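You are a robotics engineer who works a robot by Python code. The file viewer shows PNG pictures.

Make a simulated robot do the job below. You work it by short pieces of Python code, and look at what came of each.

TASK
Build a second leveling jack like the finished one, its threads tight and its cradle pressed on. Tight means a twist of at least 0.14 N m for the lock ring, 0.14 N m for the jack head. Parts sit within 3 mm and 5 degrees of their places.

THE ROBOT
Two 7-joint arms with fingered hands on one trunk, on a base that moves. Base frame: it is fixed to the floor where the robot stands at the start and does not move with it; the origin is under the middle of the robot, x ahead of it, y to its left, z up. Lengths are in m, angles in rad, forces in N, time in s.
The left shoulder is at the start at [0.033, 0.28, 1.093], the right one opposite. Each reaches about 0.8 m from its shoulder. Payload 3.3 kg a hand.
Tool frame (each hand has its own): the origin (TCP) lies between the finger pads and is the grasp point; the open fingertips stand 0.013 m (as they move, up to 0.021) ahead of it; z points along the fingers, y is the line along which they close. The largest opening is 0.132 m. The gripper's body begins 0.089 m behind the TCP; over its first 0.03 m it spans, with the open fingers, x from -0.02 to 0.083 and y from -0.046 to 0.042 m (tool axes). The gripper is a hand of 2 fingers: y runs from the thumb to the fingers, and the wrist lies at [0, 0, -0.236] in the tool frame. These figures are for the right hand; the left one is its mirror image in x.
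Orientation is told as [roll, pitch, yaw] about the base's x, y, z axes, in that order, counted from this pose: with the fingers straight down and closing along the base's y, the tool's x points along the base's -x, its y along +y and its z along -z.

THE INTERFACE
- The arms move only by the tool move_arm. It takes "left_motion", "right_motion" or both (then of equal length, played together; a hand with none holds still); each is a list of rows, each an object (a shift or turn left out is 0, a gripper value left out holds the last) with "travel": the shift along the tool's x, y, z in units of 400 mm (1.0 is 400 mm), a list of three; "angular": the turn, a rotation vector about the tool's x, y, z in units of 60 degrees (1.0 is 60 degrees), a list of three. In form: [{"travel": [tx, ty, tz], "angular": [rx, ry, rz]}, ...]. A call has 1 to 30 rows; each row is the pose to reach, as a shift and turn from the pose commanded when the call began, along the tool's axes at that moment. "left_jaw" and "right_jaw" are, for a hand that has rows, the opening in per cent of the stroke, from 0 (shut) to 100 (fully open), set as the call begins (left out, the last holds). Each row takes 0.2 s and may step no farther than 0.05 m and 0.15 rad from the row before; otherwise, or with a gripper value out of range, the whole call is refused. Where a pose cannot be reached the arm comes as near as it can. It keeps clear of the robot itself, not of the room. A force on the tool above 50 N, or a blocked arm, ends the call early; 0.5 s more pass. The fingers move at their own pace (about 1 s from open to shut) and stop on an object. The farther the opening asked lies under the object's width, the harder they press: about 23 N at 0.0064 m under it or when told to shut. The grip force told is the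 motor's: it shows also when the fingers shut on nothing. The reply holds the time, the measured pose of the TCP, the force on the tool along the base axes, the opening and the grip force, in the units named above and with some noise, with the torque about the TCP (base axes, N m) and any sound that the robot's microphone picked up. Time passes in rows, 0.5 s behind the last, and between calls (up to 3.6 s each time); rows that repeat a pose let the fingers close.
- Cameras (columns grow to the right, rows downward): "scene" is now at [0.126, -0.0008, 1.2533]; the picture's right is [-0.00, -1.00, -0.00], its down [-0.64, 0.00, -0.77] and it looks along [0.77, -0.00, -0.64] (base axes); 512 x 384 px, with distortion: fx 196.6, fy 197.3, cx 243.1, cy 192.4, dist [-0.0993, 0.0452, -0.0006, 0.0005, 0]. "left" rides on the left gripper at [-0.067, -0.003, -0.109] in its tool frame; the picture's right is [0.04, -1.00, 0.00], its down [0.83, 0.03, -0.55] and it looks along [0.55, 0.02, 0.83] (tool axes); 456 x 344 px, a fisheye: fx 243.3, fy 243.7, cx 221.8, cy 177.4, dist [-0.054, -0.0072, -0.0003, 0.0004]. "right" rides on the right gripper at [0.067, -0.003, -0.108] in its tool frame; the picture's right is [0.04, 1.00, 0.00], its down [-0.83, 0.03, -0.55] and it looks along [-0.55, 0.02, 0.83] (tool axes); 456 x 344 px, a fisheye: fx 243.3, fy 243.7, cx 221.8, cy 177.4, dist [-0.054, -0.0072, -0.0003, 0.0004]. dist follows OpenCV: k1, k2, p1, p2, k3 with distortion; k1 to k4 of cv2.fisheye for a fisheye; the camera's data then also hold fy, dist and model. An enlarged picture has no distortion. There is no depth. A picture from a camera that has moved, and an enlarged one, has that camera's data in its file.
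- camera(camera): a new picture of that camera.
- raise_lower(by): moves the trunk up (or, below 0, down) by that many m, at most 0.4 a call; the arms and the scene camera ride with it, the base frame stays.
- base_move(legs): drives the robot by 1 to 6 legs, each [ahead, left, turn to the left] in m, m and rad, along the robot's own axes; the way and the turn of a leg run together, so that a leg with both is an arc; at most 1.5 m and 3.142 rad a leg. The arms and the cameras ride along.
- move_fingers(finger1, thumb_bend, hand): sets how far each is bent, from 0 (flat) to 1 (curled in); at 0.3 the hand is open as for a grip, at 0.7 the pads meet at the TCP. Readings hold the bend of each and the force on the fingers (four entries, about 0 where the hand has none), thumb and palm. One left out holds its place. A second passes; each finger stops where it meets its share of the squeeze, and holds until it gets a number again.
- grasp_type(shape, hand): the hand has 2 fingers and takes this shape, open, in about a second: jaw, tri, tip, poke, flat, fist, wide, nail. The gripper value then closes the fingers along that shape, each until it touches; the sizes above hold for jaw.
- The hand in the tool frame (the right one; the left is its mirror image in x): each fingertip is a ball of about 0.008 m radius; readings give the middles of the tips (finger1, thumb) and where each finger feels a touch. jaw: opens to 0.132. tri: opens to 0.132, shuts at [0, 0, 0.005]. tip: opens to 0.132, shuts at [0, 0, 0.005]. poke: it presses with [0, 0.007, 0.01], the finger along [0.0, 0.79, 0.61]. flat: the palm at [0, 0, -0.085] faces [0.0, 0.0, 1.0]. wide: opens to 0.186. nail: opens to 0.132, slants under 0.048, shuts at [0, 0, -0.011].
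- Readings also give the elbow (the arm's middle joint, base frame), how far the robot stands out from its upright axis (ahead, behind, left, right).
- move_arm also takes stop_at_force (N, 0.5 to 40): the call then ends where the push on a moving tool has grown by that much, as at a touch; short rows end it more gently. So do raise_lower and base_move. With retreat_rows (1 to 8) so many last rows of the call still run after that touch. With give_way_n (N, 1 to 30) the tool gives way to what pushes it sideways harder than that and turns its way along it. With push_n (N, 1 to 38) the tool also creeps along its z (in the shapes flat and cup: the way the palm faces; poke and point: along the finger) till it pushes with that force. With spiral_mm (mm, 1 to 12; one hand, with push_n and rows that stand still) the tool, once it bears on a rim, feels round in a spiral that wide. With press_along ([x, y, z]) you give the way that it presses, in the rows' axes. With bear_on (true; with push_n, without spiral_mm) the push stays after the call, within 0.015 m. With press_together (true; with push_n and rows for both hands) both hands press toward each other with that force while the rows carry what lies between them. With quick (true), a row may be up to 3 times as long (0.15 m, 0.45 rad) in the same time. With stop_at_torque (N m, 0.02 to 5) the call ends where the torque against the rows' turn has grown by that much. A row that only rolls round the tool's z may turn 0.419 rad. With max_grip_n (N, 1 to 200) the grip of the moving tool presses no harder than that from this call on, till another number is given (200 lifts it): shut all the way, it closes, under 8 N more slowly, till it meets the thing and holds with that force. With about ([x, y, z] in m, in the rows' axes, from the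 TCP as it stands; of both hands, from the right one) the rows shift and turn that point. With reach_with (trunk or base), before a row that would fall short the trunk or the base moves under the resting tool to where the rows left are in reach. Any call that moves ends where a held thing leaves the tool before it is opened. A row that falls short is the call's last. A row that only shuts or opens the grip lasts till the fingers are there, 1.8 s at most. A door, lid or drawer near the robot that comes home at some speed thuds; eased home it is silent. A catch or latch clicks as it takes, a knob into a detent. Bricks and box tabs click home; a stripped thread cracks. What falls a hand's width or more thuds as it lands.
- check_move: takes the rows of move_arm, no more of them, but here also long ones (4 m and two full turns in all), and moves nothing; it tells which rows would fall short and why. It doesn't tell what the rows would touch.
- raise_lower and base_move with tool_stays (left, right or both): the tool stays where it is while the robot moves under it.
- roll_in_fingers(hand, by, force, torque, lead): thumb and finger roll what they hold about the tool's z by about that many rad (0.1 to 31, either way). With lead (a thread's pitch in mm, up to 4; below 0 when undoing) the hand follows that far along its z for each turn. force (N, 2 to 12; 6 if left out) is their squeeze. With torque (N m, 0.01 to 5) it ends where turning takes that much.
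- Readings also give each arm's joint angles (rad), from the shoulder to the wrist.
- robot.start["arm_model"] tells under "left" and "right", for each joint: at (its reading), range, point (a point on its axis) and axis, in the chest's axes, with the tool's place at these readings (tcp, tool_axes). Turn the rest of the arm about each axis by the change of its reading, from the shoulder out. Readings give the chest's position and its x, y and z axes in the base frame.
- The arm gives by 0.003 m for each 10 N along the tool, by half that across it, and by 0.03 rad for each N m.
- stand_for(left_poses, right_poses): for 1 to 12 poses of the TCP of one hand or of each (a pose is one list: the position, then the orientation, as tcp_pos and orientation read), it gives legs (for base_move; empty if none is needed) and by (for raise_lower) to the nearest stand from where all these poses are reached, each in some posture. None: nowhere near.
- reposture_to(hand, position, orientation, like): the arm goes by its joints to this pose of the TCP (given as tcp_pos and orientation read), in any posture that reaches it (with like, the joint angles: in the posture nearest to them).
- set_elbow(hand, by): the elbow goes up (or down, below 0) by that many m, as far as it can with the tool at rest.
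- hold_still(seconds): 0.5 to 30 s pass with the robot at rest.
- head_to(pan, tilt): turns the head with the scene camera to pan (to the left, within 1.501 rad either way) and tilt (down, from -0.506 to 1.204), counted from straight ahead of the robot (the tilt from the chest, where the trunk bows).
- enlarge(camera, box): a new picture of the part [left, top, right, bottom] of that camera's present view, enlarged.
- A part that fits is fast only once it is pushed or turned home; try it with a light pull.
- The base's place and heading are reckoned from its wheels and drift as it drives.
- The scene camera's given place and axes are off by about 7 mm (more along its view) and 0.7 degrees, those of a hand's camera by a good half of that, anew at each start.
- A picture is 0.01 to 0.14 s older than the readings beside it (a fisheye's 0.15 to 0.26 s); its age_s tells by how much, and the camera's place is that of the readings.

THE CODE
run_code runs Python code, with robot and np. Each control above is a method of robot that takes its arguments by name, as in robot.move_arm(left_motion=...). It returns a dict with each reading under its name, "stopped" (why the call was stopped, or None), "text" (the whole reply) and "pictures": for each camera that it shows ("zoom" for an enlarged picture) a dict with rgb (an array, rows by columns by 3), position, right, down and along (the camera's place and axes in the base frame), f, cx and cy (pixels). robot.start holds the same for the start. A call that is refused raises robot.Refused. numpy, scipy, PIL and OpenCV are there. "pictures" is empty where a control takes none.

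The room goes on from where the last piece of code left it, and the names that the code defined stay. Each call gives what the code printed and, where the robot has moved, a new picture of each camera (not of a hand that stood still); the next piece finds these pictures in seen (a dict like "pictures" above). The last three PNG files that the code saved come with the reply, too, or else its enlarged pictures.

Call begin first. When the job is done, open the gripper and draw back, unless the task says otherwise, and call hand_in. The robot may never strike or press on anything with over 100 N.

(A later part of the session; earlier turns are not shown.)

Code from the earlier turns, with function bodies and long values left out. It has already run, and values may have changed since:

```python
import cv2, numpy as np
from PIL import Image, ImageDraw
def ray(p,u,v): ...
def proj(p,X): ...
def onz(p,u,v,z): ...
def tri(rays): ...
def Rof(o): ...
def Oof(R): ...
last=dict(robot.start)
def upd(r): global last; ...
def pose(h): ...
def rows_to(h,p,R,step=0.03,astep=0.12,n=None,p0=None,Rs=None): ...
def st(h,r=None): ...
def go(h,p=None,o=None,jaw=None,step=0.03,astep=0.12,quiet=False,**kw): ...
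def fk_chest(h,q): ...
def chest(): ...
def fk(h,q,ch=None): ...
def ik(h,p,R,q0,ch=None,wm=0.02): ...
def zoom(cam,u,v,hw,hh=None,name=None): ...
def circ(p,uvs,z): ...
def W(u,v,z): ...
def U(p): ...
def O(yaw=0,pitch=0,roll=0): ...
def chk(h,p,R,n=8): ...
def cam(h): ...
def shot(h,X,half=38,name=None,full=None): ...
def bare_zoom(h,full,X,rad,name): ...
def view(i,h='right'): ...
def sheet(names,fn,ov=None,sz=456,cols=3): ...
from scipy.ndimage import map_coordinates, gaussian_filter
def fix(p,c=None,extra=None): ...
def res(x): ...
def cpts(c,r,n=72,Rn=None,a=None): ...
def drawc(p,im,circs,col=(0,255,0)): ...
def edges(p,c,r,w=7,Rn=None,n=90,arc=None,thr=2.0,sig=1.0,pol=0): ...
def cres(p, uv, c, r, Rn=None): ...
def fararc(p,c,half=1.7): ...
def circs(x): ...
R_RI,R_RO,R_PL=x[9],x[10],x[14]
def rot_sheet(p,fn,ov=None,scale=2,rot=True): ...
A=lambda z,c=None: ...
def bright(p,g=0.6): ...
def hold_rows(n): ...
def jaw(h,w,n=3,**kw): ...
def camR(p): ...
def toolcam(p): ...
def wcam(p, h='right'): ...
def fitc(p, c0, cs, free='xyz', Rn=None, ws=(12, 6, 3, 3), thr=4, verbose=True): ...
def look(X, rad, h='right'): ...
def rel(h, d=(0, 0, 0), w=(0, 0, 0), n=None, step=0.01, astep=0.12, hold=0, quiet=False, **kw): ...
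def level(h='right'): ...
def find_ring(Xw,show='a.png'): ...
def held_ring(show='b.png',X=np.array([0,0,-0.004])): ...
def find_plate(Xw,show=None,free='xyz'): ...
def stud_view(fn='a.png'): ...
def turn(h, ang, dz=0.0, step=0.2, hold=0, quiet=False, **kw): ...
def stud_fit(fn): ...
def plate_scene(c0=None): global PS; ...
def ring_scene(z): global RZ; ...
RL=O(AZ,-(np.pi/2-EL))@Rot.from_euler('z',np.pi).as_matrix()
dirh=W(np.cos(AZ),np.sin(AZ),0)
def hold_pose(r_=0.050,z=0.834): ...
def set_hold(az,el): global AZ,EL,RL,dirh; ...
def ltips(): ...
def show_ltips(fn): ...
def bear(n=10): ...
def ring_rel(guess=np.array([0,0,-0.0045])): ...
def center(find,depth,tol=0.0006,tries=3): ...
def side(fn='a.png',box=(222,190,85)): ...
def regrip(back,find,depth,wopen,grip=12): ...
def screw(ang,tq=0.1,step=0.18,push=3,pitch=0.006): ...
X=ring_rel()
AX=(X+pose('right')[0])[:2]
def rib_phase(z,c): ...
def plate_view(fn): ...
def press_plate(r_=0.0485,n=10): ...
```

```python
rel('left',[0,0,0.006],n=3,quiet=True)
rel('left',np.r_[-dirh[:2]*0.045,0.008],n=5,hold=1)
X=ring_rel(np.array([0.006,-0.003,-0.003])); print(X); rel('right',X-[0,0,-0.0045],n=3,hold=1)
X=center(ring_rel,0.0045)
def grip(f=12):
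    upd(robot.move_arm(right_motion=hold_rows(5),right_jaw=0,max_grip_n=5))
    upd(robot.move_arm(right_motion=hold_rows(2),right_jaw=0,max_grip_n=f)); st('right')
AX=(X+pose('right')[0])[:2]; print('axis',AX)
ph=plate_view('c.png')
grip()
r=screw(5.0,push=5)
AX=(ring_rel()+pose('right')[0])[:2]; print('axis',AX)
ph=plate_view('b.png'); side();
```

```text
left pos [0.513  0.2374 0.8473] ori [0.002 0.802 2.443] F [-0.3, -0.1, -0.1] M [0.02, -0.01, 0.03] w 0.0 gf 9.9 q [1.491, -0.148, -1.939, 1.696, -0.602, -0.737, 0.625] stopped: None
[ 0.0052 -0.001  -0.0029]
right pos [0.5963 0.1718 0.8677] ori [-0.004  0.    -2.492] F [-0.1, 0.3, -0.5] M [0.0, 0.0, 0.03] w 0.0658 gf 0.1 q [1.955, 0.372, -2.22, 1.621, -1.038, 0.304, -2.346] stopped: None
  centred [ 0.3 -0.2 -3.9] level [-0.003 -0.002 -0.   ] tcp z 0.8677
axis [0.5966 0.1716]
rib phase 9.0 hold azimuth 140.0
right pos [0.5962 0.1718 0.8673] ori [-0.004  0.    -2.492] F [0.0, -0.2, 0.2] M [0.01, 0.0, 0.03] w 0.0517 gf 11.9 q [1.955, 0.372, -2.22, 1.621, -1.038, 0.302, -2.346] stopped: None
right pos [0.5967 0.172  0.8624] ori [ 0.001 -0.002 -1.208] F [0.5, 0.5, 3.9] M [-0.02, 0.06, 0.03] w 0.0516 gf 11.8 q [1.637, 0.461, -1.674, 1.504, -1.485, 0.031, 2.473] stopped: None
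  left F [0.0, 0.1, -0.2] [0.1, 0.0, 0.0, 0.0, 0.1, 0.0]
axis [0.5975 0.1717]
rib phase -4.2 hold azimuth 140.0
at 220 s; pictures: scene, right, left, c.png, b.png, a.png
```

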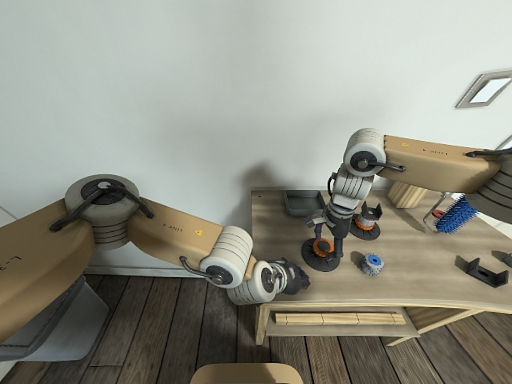

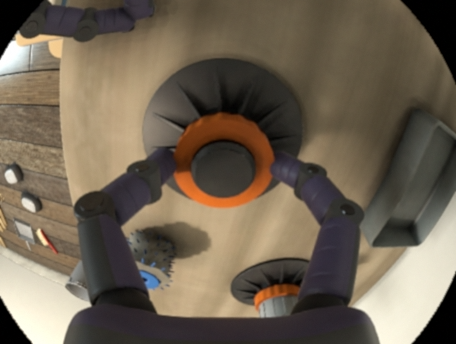

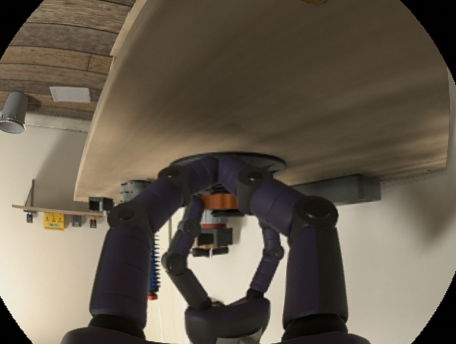

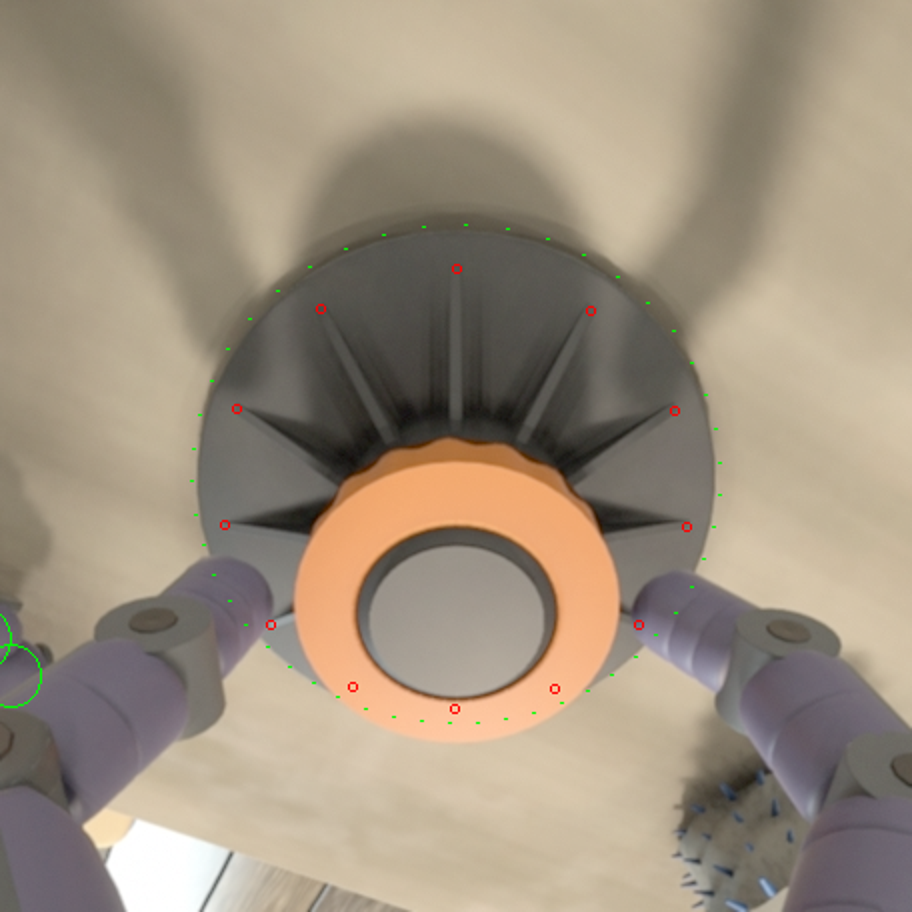

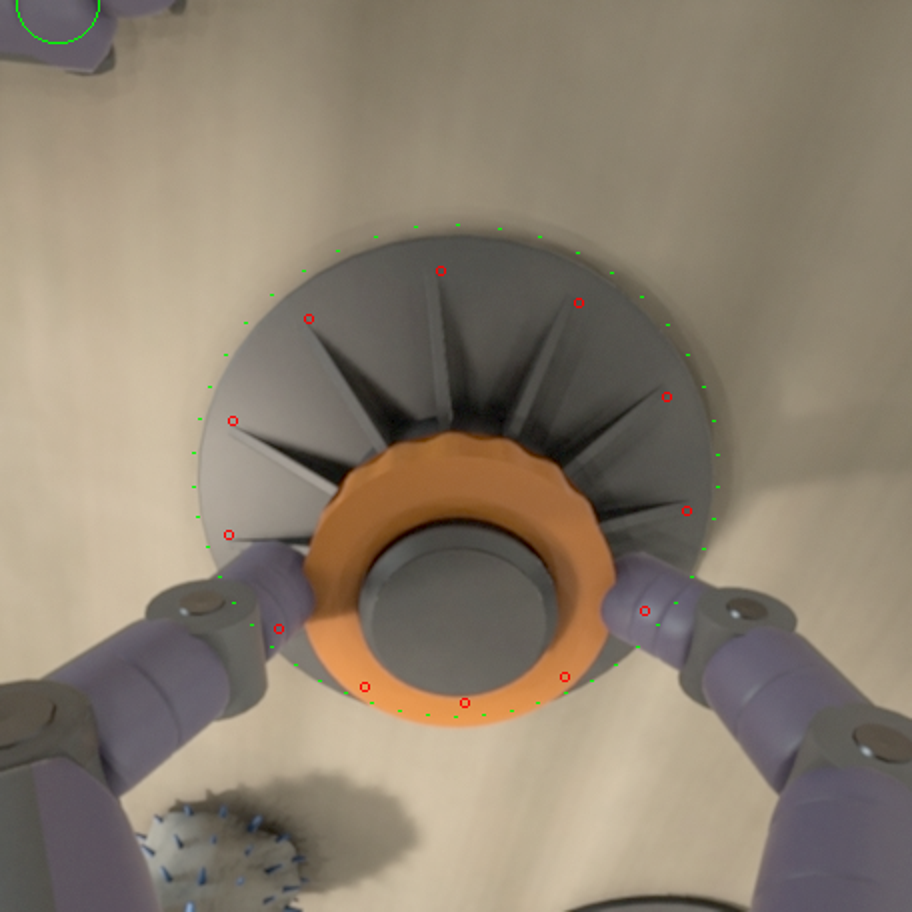

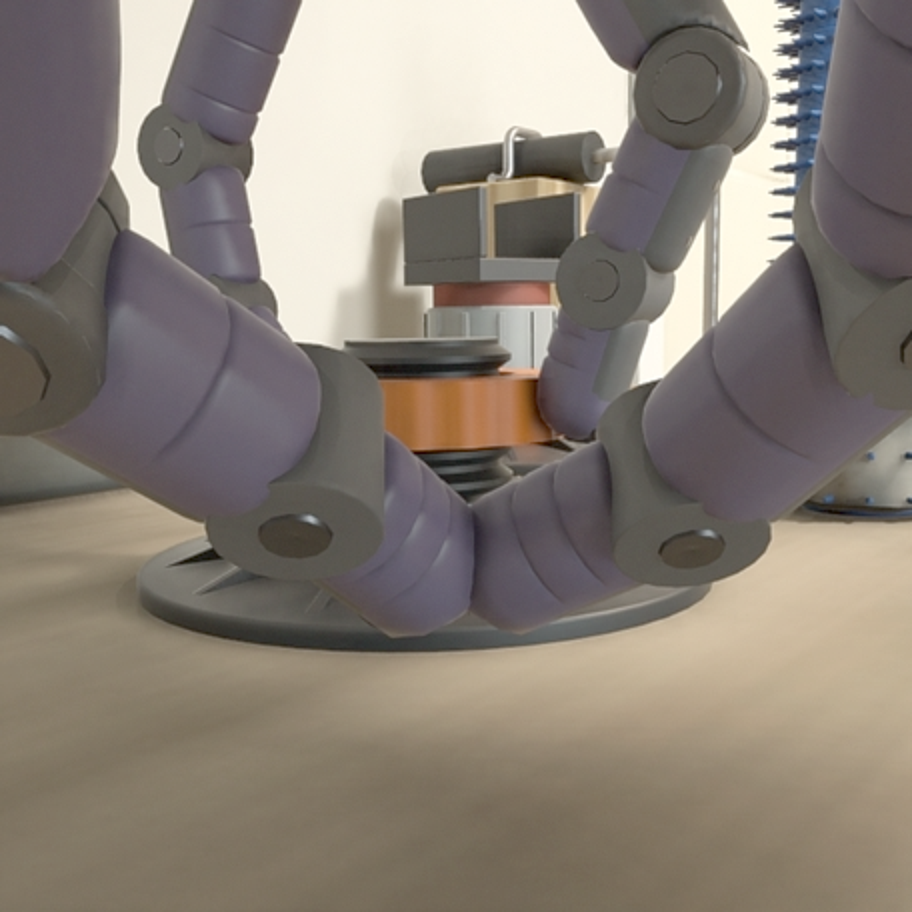

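```python
jaw('left',0.06,4)
if regrip(5.0,ring_rel,0.0045,0.066):
    r=screw(5.0,step=0.3,push=6)
    X=ring_rel(); AX=(X+pose('right')[0])[:2]; print('axis',AX,'ring top',(X+pose('right')[0])[2]); ph=plate_view('b.png'); side('a.png',(222,200,60));
```

```text
left w 0.0598 gf 0.1 tips [[0.0, 0.0378, 0.0046], [-0.0004, -0.0375, 0.005]] ff [0.0, 0.1, 0.0, 0.0, 0.1, 0.0] F [-0.8, 0.0, 0.0] None
  centred [-0.4 -0.1 -4.6] level [-0.003  0.005  0.   ] tcp z 0.8629
right pos [0.5995 0.1719 0.8645] ori [-0.001  0.006 -2.488] F [0.0, -0.6, -0.1] M [-0.02, 0.05, -0.03] w 0.0518 gf 11.7 q [1.948, 0.368, -2.231, 1.614, -1.025, 0.291, -2.353] stopped: None
right pos [0.5991 0.1722 0.8584] ori [ 0.001  0.002 -1.21 ] F [0.7, 0.8, 6.1] M [0.01, 0.0, 0.02] w 0.0513 gf 11.9 q [1.616, 0.459, -1.66, 1.482, -1.487, 0.017, 2.454] stopped: None
  left F [0.1, -0.2, -0.1] [0.0, 0.0, 0.0, 0.0, 0.0, 0.0]
axis [0.5996 0.1721] ring top 0.8552562750121255
rib phase 14.7 hold azimuth 140.0
at 235 s; pictures: scene, right, left, b.png, a.png
```

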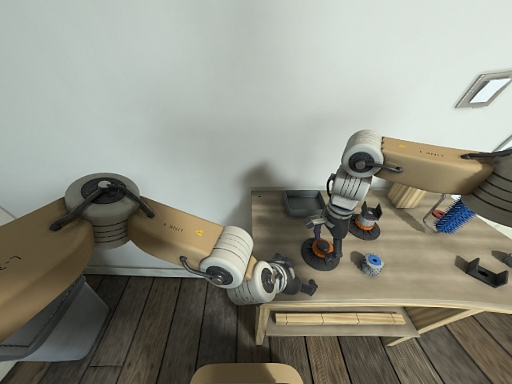

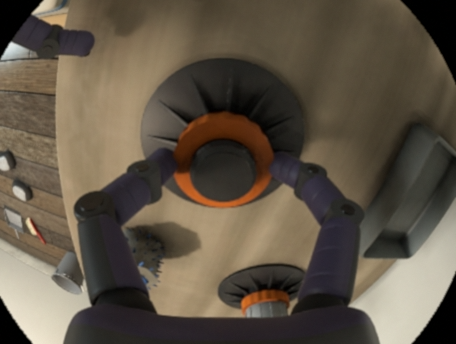

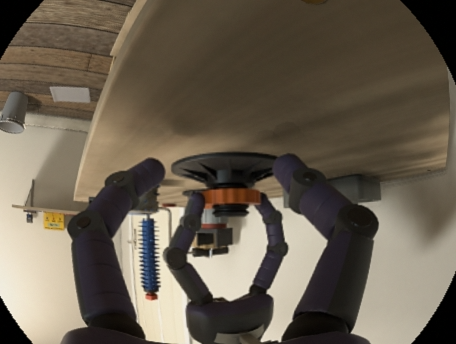

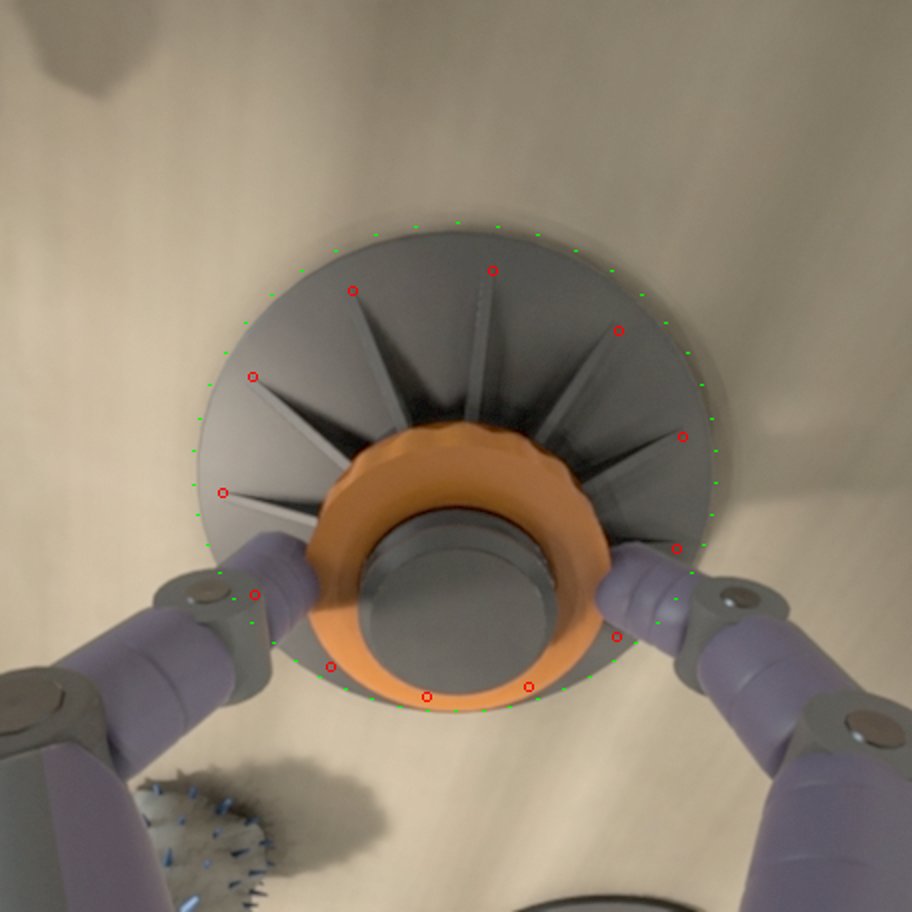

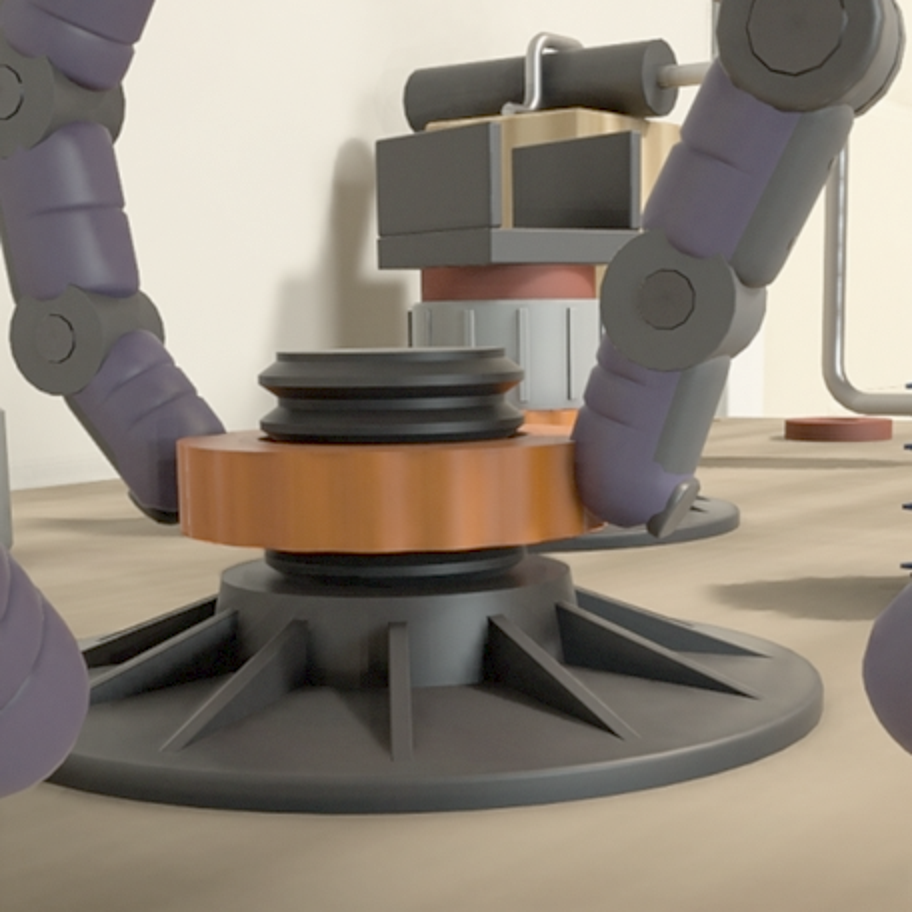

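```python
def ring_rel(guess=np.array([0,0,-0.0045])):
    z=look(guess,0.032); a,b=fararc(z,guess,1.25)
    return fitc(z,guess,[(0,R_RO,(a,b)),(0,R_RO,(a+np.pi-0.1,b+np.pi+0.1))],ws=(14,8,4,3),verbose=False)
print(ring_rel())
if regrip(5.0,ring_rel,0.0045,0.066):
    r=screw(5.0,step=0.2,push=6)
    X=ring_rel(); AX=(X+pose('right')[0])[:2]; print('axis',AX,'ring top',(X+pose('right')[0])[2]); ph=plate_view('b.png'); side('a.png',(222,195,60));
```

```text
[ 0.0006 -0.0002 -0.0032]
  centred [ 0.   0.7 -4.7] level [0.001 0.001 0.   ] tcp z 0.8596
right pos [0.6001 0.1716 0.8594] ori [ 0.001  0.    -2.486] F [-0.7, -0.2, 0.4] M [0.02, 0.0, -0.01] w 0.0514 gf 12.2 q [1.909, 0.37, -2.192, 1.58, -1.065, 0.279, -2.384] stopped: None
right pos [0.6018 0.1725 0.8526] ori [ 0.005  0.002 -1.202] F [0.8, 1.2, 5.0] M [-0.01, 0.01, 0.0] w 0.0509 gf 12.1 q [1.599, 0.456, -1.651, 1.468, -1.487, -0.002, 2.436] stopped: None
  left F [0.8, 0.1, -0.6] [0.0, 0.0, 0.0, 0.0, 0.0, 0.0]
axis [0.6018 0.1729] ring top 0.8491933578319709
rib phase 14.7 hold azimuth 140.0
at 251 s; pictures: scene, right, b.png, a.png
```

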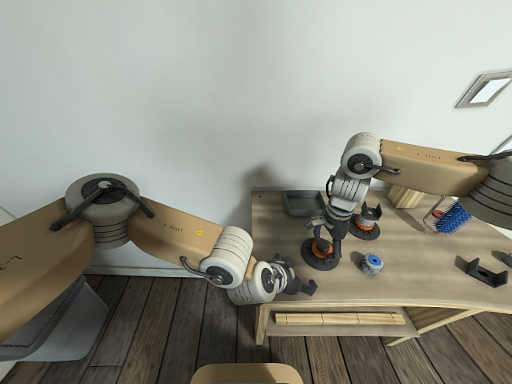

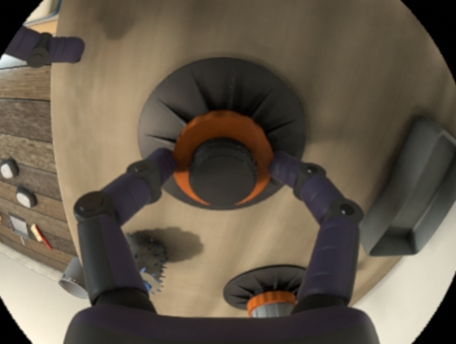

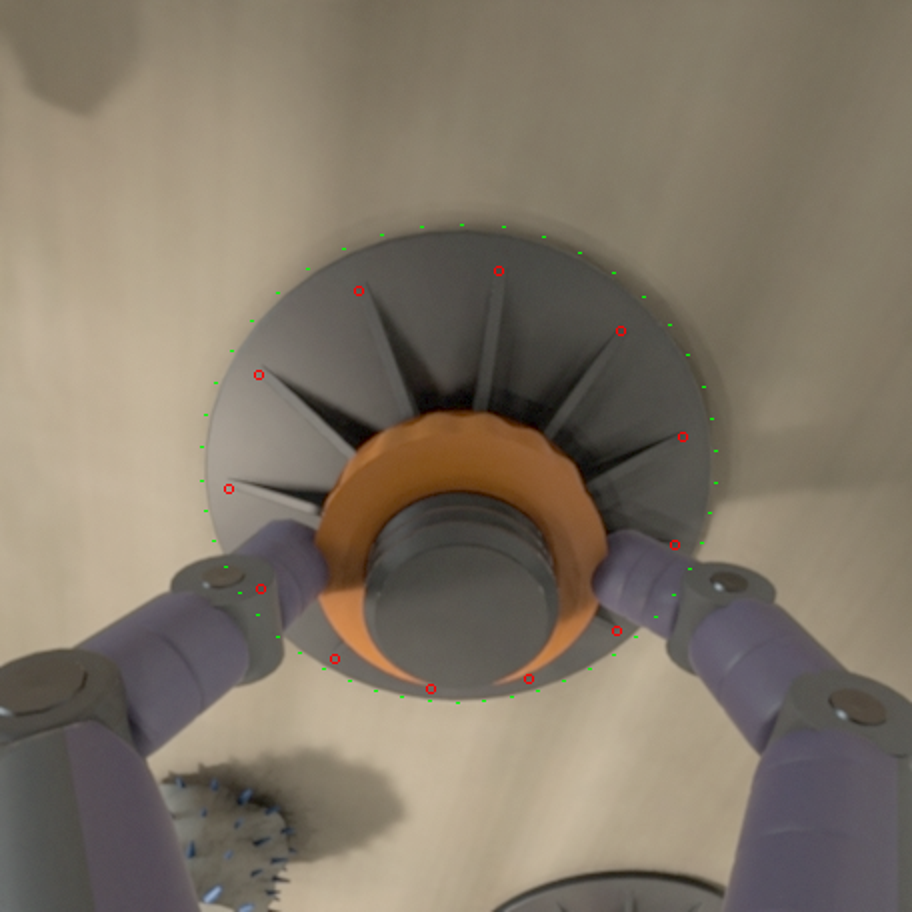

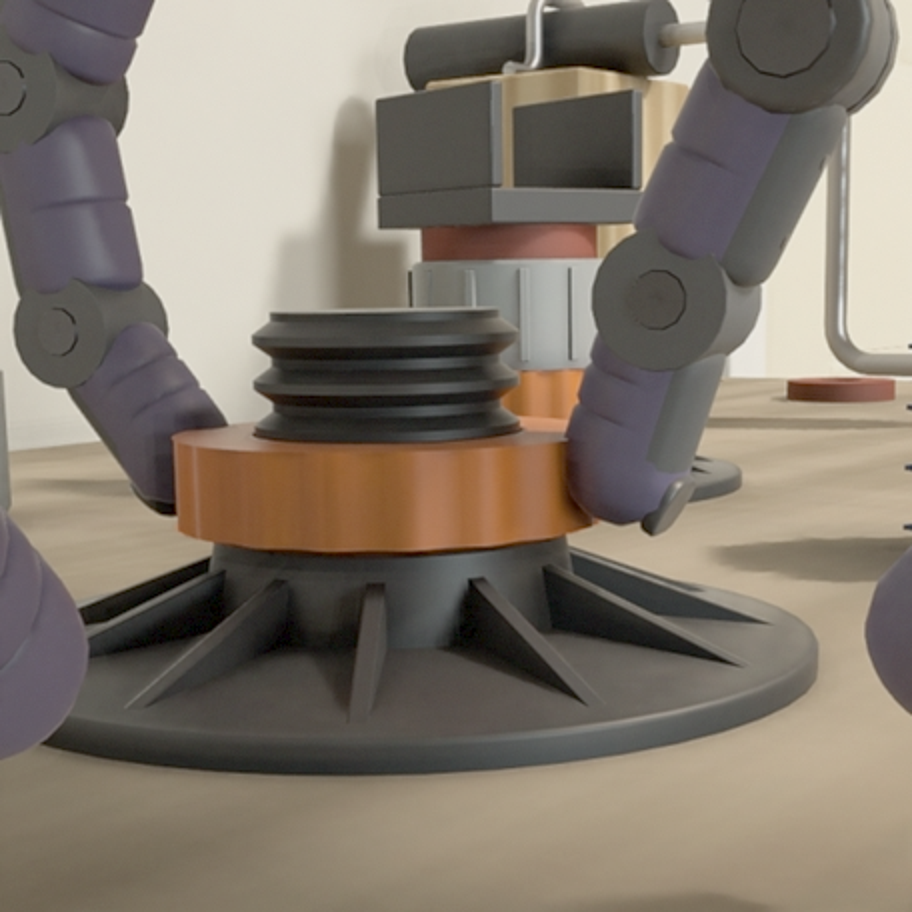

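```python
jaw('left',0.0,5,max_grip_n=10)
upd(robot.move_arm(right_motion=hold_rows(3),right_jaw=0.066/0.132*100))
rel('right',[0,0,0.002],n=1,quiet=True)
turn('right',-4.5,step=0.3,stop_at_torque=0.25)
def stud_rel(guess,show=None):
    z=look(guess,0.034); c=fitc(z,guess,[(0,0.016,False)],ws=(14,8,4,3),thr=2.5,free='xy')
    if show: rot_sheet(bright(z),show,[(c,0.016),(c-[0,0,0.017],R_RO)],rot=False,scale=2)
    return c
X=ring_rel(); print(X)
c=stud_rel(np.r_[X[:2],0.866-pose('right')[0][2]],'a.png')
AX=(X+pose('right')[0])[:2]; ph=plate_view('b.png')
```

```text
left w 0.0001 gf 9.8 tips [[0.0003, 0.0072, 0.0055], [-0.0001, -0.004, 0.0043]] ff [0.0, 0.0, 0.0, 0.1, 0.0, 0.1] F [-0.9, -0.3, 0.1] None
right pos [0.6013 0.1717 0.8523] ori [-0.003  0.005 -2.988] F [0.4, -0.3, 0.0] M [-0.02, 0.02, -0.01] w 0.0663 gf 0.1 q [1.892, 0.374, -2.192, 1.583, -1.051, 0.257, -1.881] stopped: None
[ 0.0013  0.0005 -0.0025]
fit [0.0006 0.0004 0.0137] n [51] med 0.77 
rib phase -12.0 hold azimuth 140.0
at 260 s; pictures: scene, right, left, a.png, b.png
```

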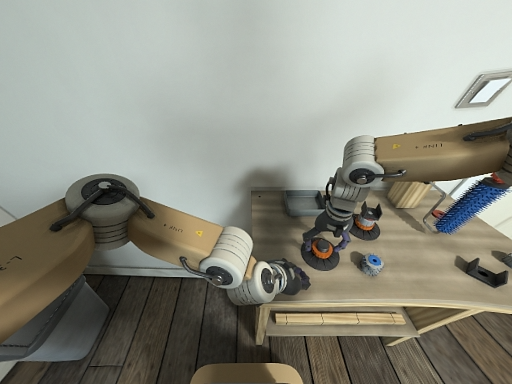

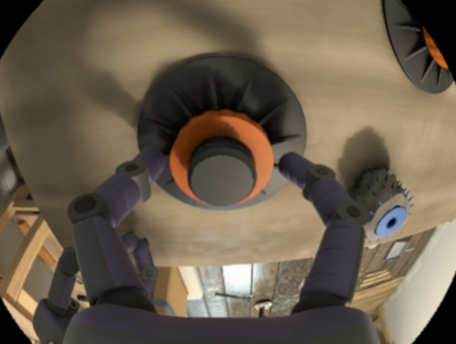

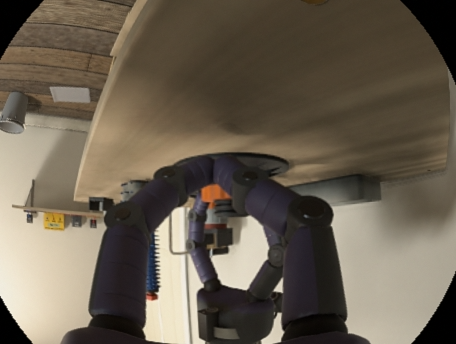

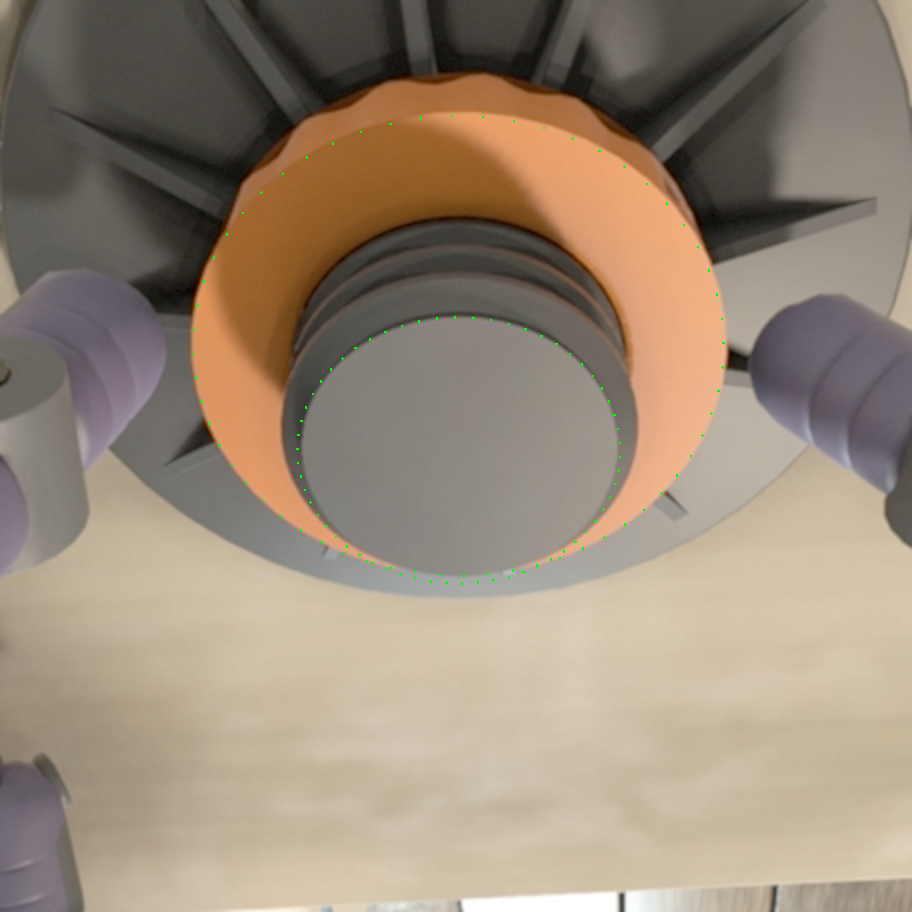

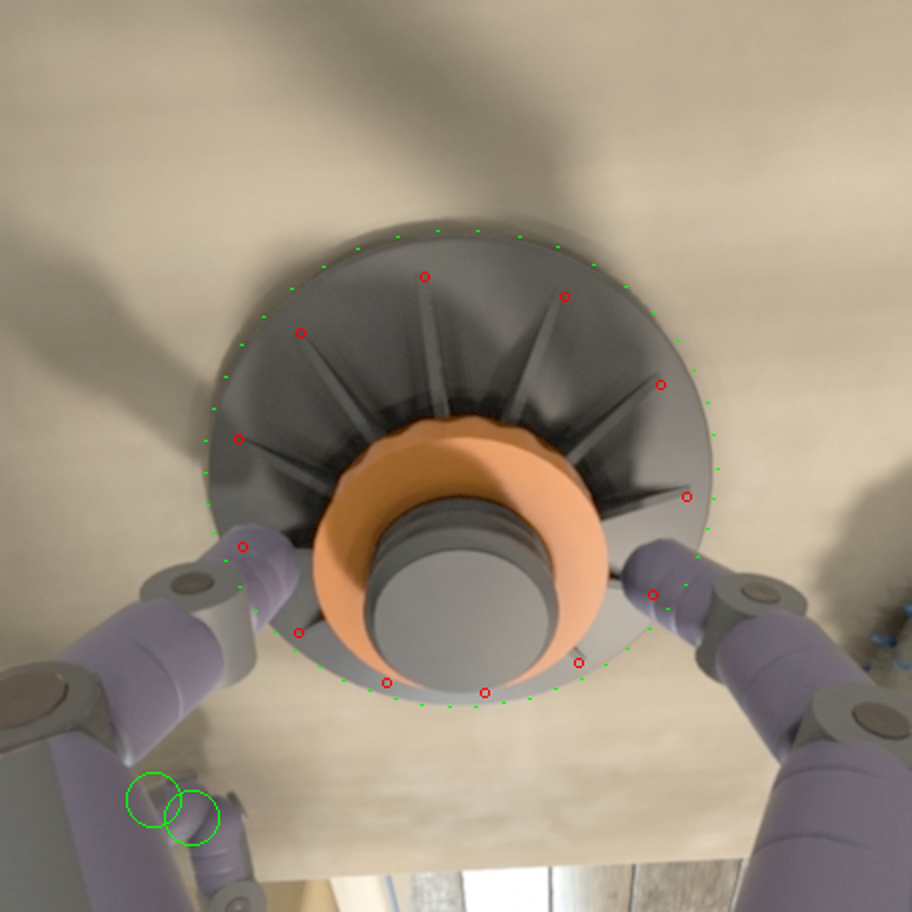

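```python
def mz(n=6):
    L=[]
    for i in range(n):
        r=upd(robot.hold_still(seconds=0.5)); L.append(np.r_[r['right_moment'],r['right_mean force'],r['left_mean force']])
    L=np.array(L); m=L.mean(0); print('  Mz %.3f (sd %.3f) Mxy'%(m[2],L[:,2].std()),m[:2].round(2),'FR',m[3:6].round(1),'FL',m[6:].round(1),'yaw',last['right_orientation'][2]); return m[2]
X=center(ring_rel,0.004); AX=(X+pose('right')[0])[:2]
m0=mz(8)
grip(16)
def press_plate(az,r_=0.050,n=12):
    a=np.radians(az); tip=np.r_[AX+r_*np.array([np.cos(a),np.sin(a)]),0.846]
    tgt=tip-RL[:,2]*0.005; d=tgt-pose('left')[0]
    r=rel('left',d,step=0.006,hold=1,stop_at_force=3,quiet=True)
    if r['stopped']: st('left'); return
    rel('left',[0,0,-0.018],n=12,stop_at_force=2.5)
    bear(n); t=ltips(); print('tips r',np.linalg.norm(t[:,:2]-AX,axis=1),'z',t[:,2])
press_plate(152)
side('a.png'); mz(3)
```

```text
centred [-0.1 -0.1 -3.9] level [ 0.002 -0.003  0.   ] tcp z 0.8533
  Mz -0.000 (sd 0.019) Mxy [ 0.   -0.01] FR [-0. -0.  0.] FL [-0. -0.  0.] yaw -2.99
right pos [0.6018 0.1721 0.8529] ori [ 0.002 -0.003 -2.99 ] F [0.2, -0.3, 0.7] M [-0.04, -0.01, 0.01] w 0.0517 gf 15.9 q [1.892, 0.365, -2.194, 1.567, -1.058, 0.271, -1.885] stopped: None
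left pos [0.5558 0.1961 0.8433] ori [0.002 0.802 2.443] F [0.4, 0.9, -0.4] M [0.0, 0.0, 0.03] w 0.0001 gf 9.8 q [1.452, -0.293, -1.932, 1.361, -0.55, -0.571, 0.517] stopped: stopped in row 7 (left hand): the force on the tool changed by as much as was asked; the commanded pose now lies on the row's line, as far along as the tool got
left pos [0.5555 0.1956 0.8425] ori [0.    0.809 2.443] F [-2.3, 2.3, 12.8] M [0.02, -0.05, -0.02] w 0.0001 gf 9.1 q [1.445, -0.293, -1.937, 1.356, -0.538, -0.574, 0.508] stopped: None
[0.0, 0.1, 0.0, 0.0, 22.3, 0.0] [None, [-0.0031, -0.0013, 0.0097]]
tips r [0.0513 0.0495] z [0.8382 0.8412]
  Mz 0.003 (sd 0.017) Mxy [-0.03 -0.01] FR [ 1.2 -1.6  0.1] FL [-1.2  1.3 11.8] yaw -2.99
at 275 s; pictures: scene, right, left, a.png
```

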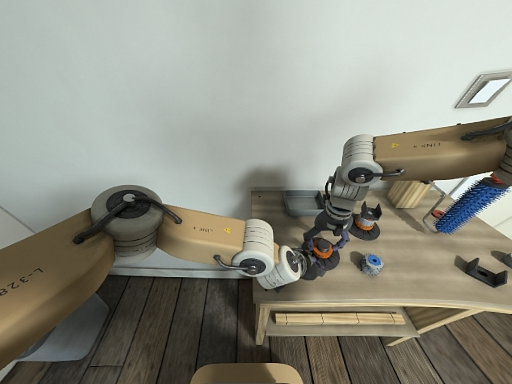

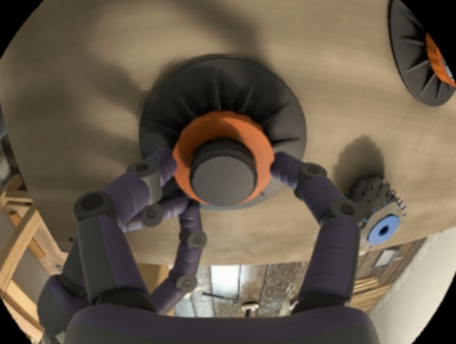

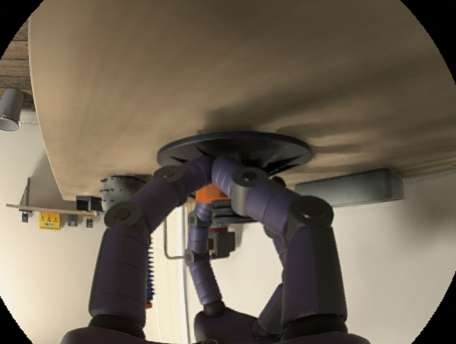

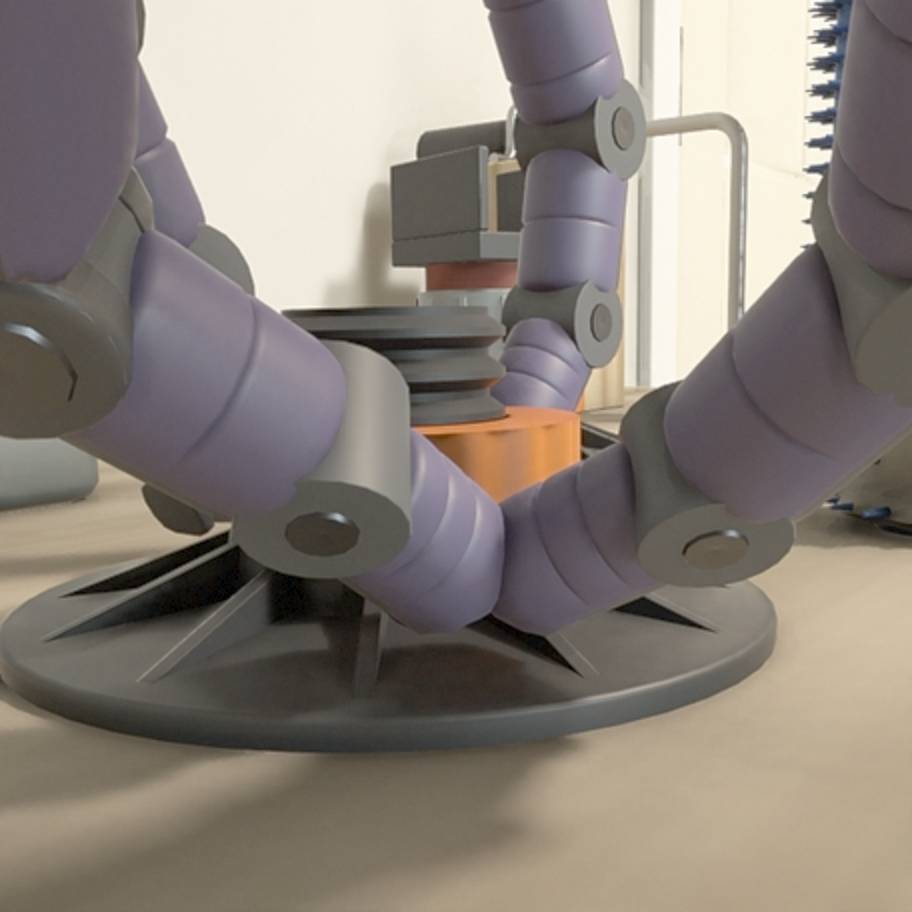

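```python
r=screw(1.2,tq=0.11,step=0.05,push=3)
mz(6); side('a.png'); AX=(ring_rel()+pose('right')[0])[:2]; print(AX); ph=plate_view('b.png')
```

```text
right pos [0.6017 0.1711 0.8508] ori [ 0.005 -0.003  2.096] F [1.3, -1.7, 4.2] M [-0.01, -0.01, 0.06] w 0.0517 gf 15.9 q [1.772, 0.415, -1.981, 1.51, -1.241, 0.176, -0.784] stopped: None
  left F [-2.5, 1.5, 11.4] [0.1, 0.1, 0.0, 0.0, 0.1, 0.0]
  Mz 0.037 (sd 0.021) Mxy [-0.01  0.  ] FR [ 0.7 -1.9  3.7] FL [-1.   1.4 11.5] yaw 2.094
[0.6015 0.1704]
rib phase -10.1 hold azimuth 140.0
at 283 s; pictures: scene, right, a.png, b.png
```

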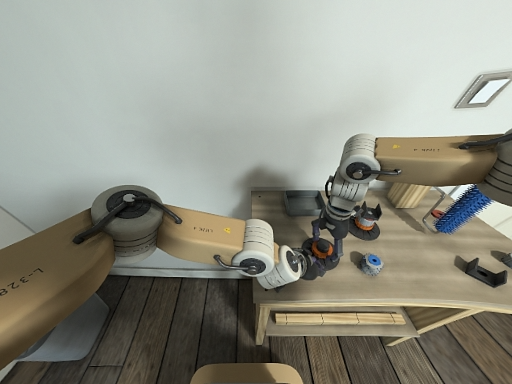

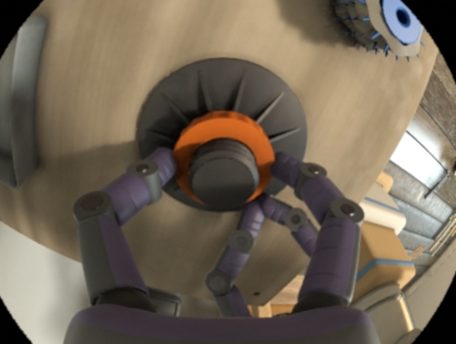

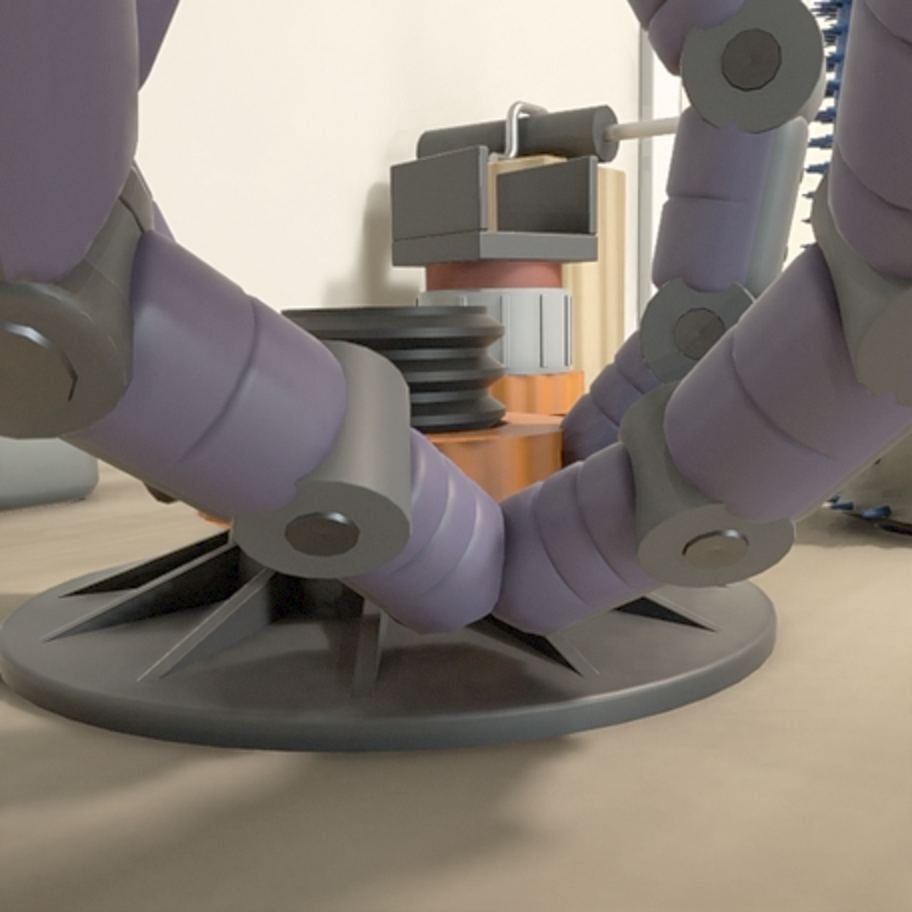

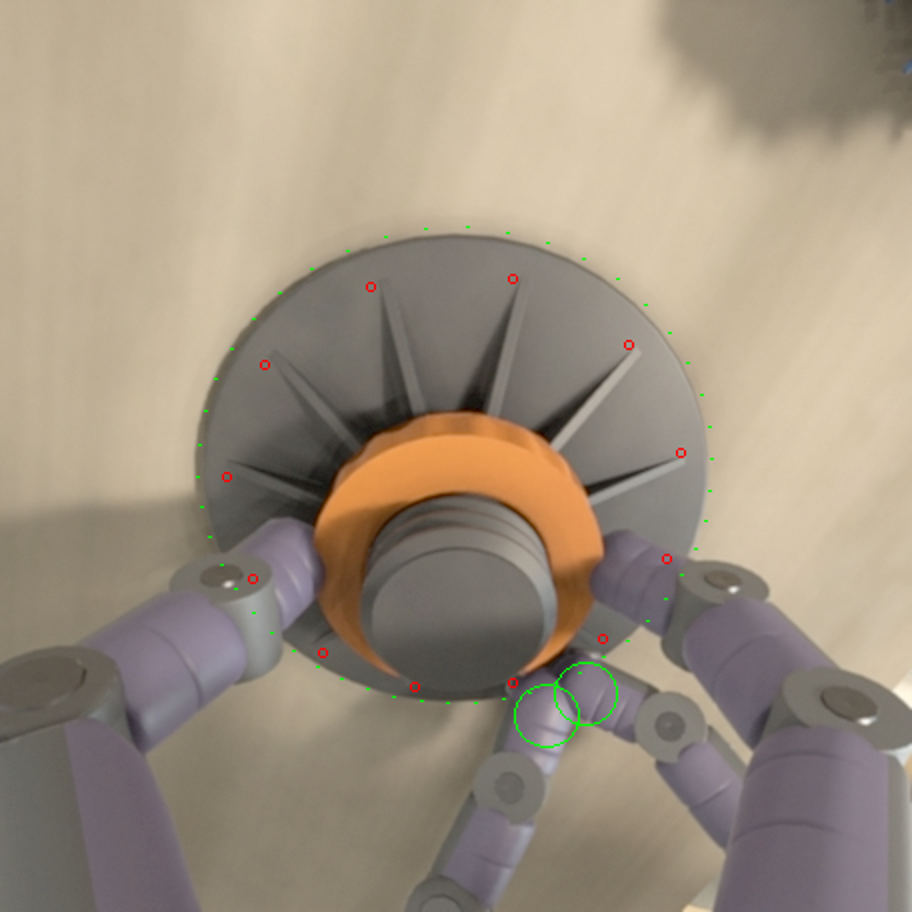

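```python
if regrip(1.2,ring_rel,0.004,0.064,16):
    mz(3)
    r=screw(1.2,tq=0.11,step=0.05,push=3)
    mz(6); side('a.png'); AX=(ring_rel()+pose('right')[0])[:2]; print(AX); ph=plate_view('b.png')
```

```text
centred [-0.6 -0.1 -4.3] level [ 0.002 -0.001  0.   ] tcp z 0.8537
right pos [0.603  0.1725 0.8536] ori [ 0.002 -0.002 -2.99 ] F [0.0, 0.4, 0.2] M [0.0, 0.01, 0.05] w 0.0519 gf 16.2 q [1.866, 0.377, -2.149, 1.546, -1.1, 0.255, -1.913] stopped: None
  Mz 0.023 (sd 0.012) Mxy [-0.02  0.  ] FR [ 0.2 -0.8 -0. ] FL [-0.5  1.  11.4] yaw -2.99
right pos [0.604  0.1719 0.8525] ori [0.001 0.    3.043] F [0.2, -1.5, 1.5] M [-0.05, -0.01, 0.11] w 0.0519 gf 15.3 q [1.84, 0.389, -2.103, 1.534, -1.138, 0.234, -1.684] stopped: stopped in row 6 (right hand): the torque grew by the amount asked; the commanded pose is now the measured one
  left F [-0.8, 0.4, 11.5] [0.0, 0.0, 0.1, 0.0, 0.1, 0.0]
  Mz 0.103 (sd 0.015) Mxy [-0.07 -0.01] FR [ 0.3 -1.6  2. ] FL [-1.1  1.7 11.6] yaw 3.043
[0.6033 0.1711]
rib phase -8.4 hold azimuth 140.0
at 298 s; pictures: scene, right, a.png, b.png
```

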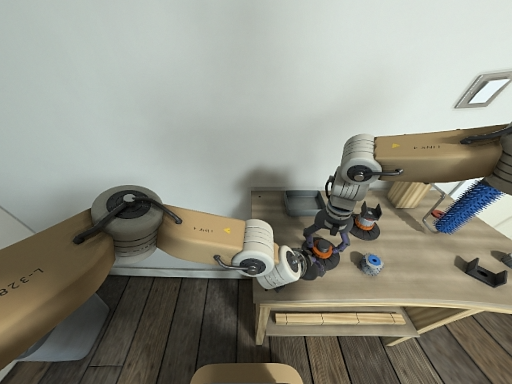

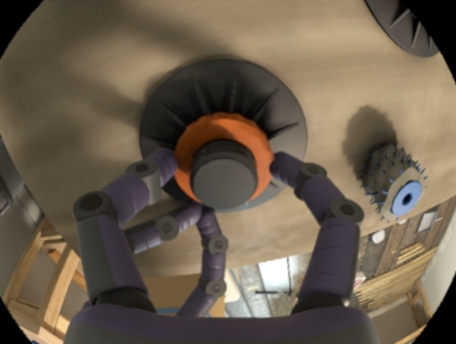

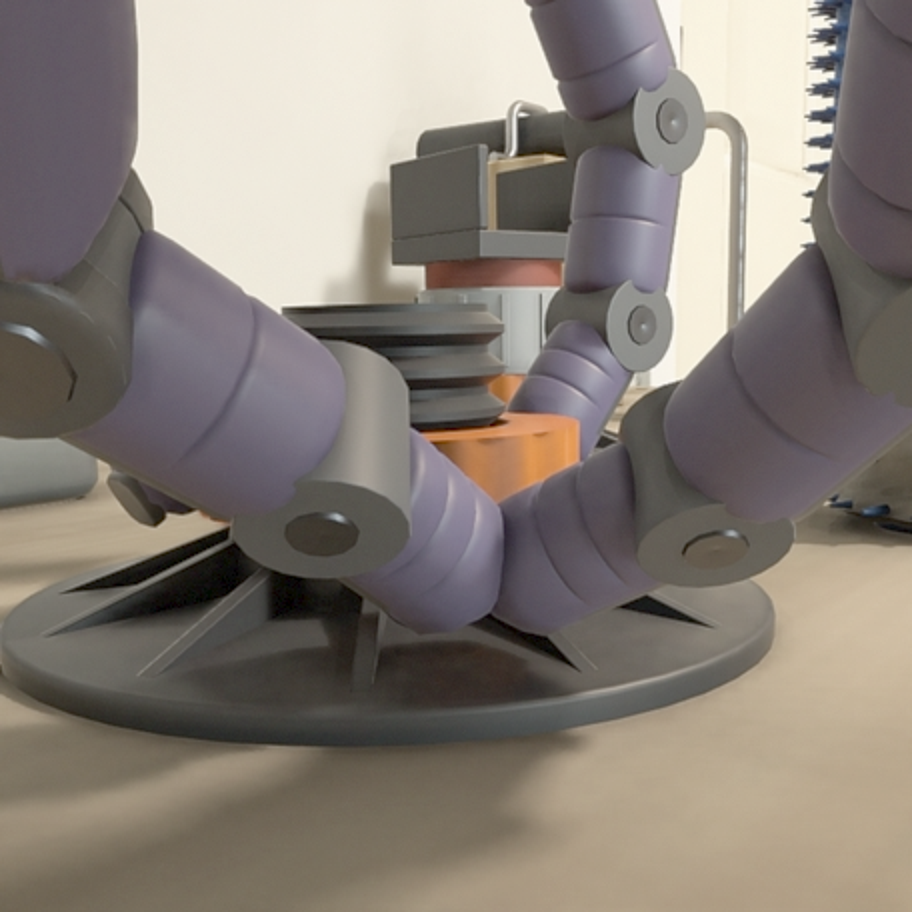

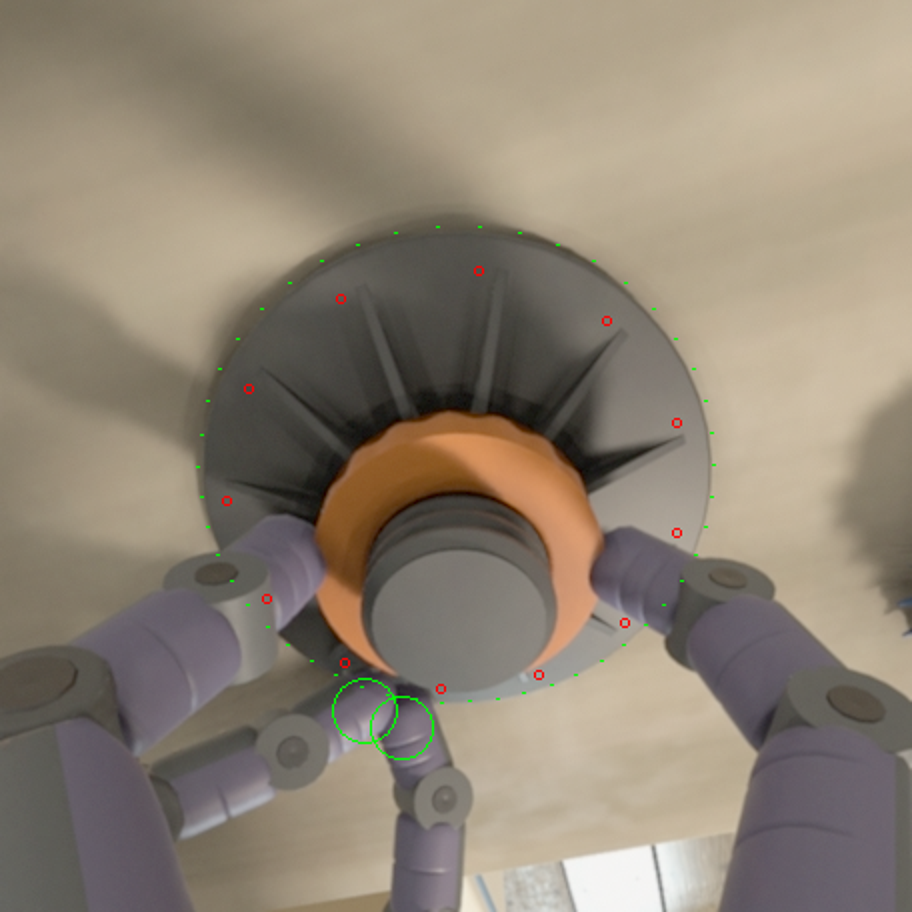

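```python
def tighten(target=0.21,inc=0.035,nmax=14):
    for k in range(nmax):
        r=turn('right',inc,step=inc/2+1e-6,quiet=True,stop_at_torque=0.12)
        snd=[l for l in r['text'].split('\n') if 'sound' in l.lower() or 'heard' in l.lower()]
        print(k,'inst',r['right_moment'][2],r['stopped'],snd); m=mz(6)
        if m>=target or snd: break
    return m
m=tighten(); side('a.png');
```

```text
0 inst 0.2 None []
  Mz 0.175 (sd 0.019) Mxy [-0.03 -0.  ] FR [ 0.5 -1.6  1.5] FL [-1.2  1.8 11.5] yaw 3.012
1 inst 0.2 None []
  Mz 0.193 (sd 0.011) Mxy [-0.03 -0.01] FR [ 0.4 -1.7  1.3] FL [-1.2  1.7 11.5] yaw 2.977
2 inst 0.21 None []
  Mz 0.207 (sd 0.022) Mxy [-0.02  0.  ] FR [ 0.5 -1.9  1.4] FL [-1.   1.6 11.7] yaw 2.941
3 inst 0.24 None []
  Mz 0.208 (sd 0.022) Mxy [-0.03  0.  ] FR [ 0.8 -3.4  1.4] FL [-1.3  1.9 11.9] yaw 2.907
4 inst 0.26 None []
  Mz 0.228 (sd 0.024) Mxy [-0.04 -0.01] FR [ 0.6 -3.5  1.1] FL [-1.2  2.1 11.7] yaw 2.873
at 317 s; pictures: scene, right, a.png
```

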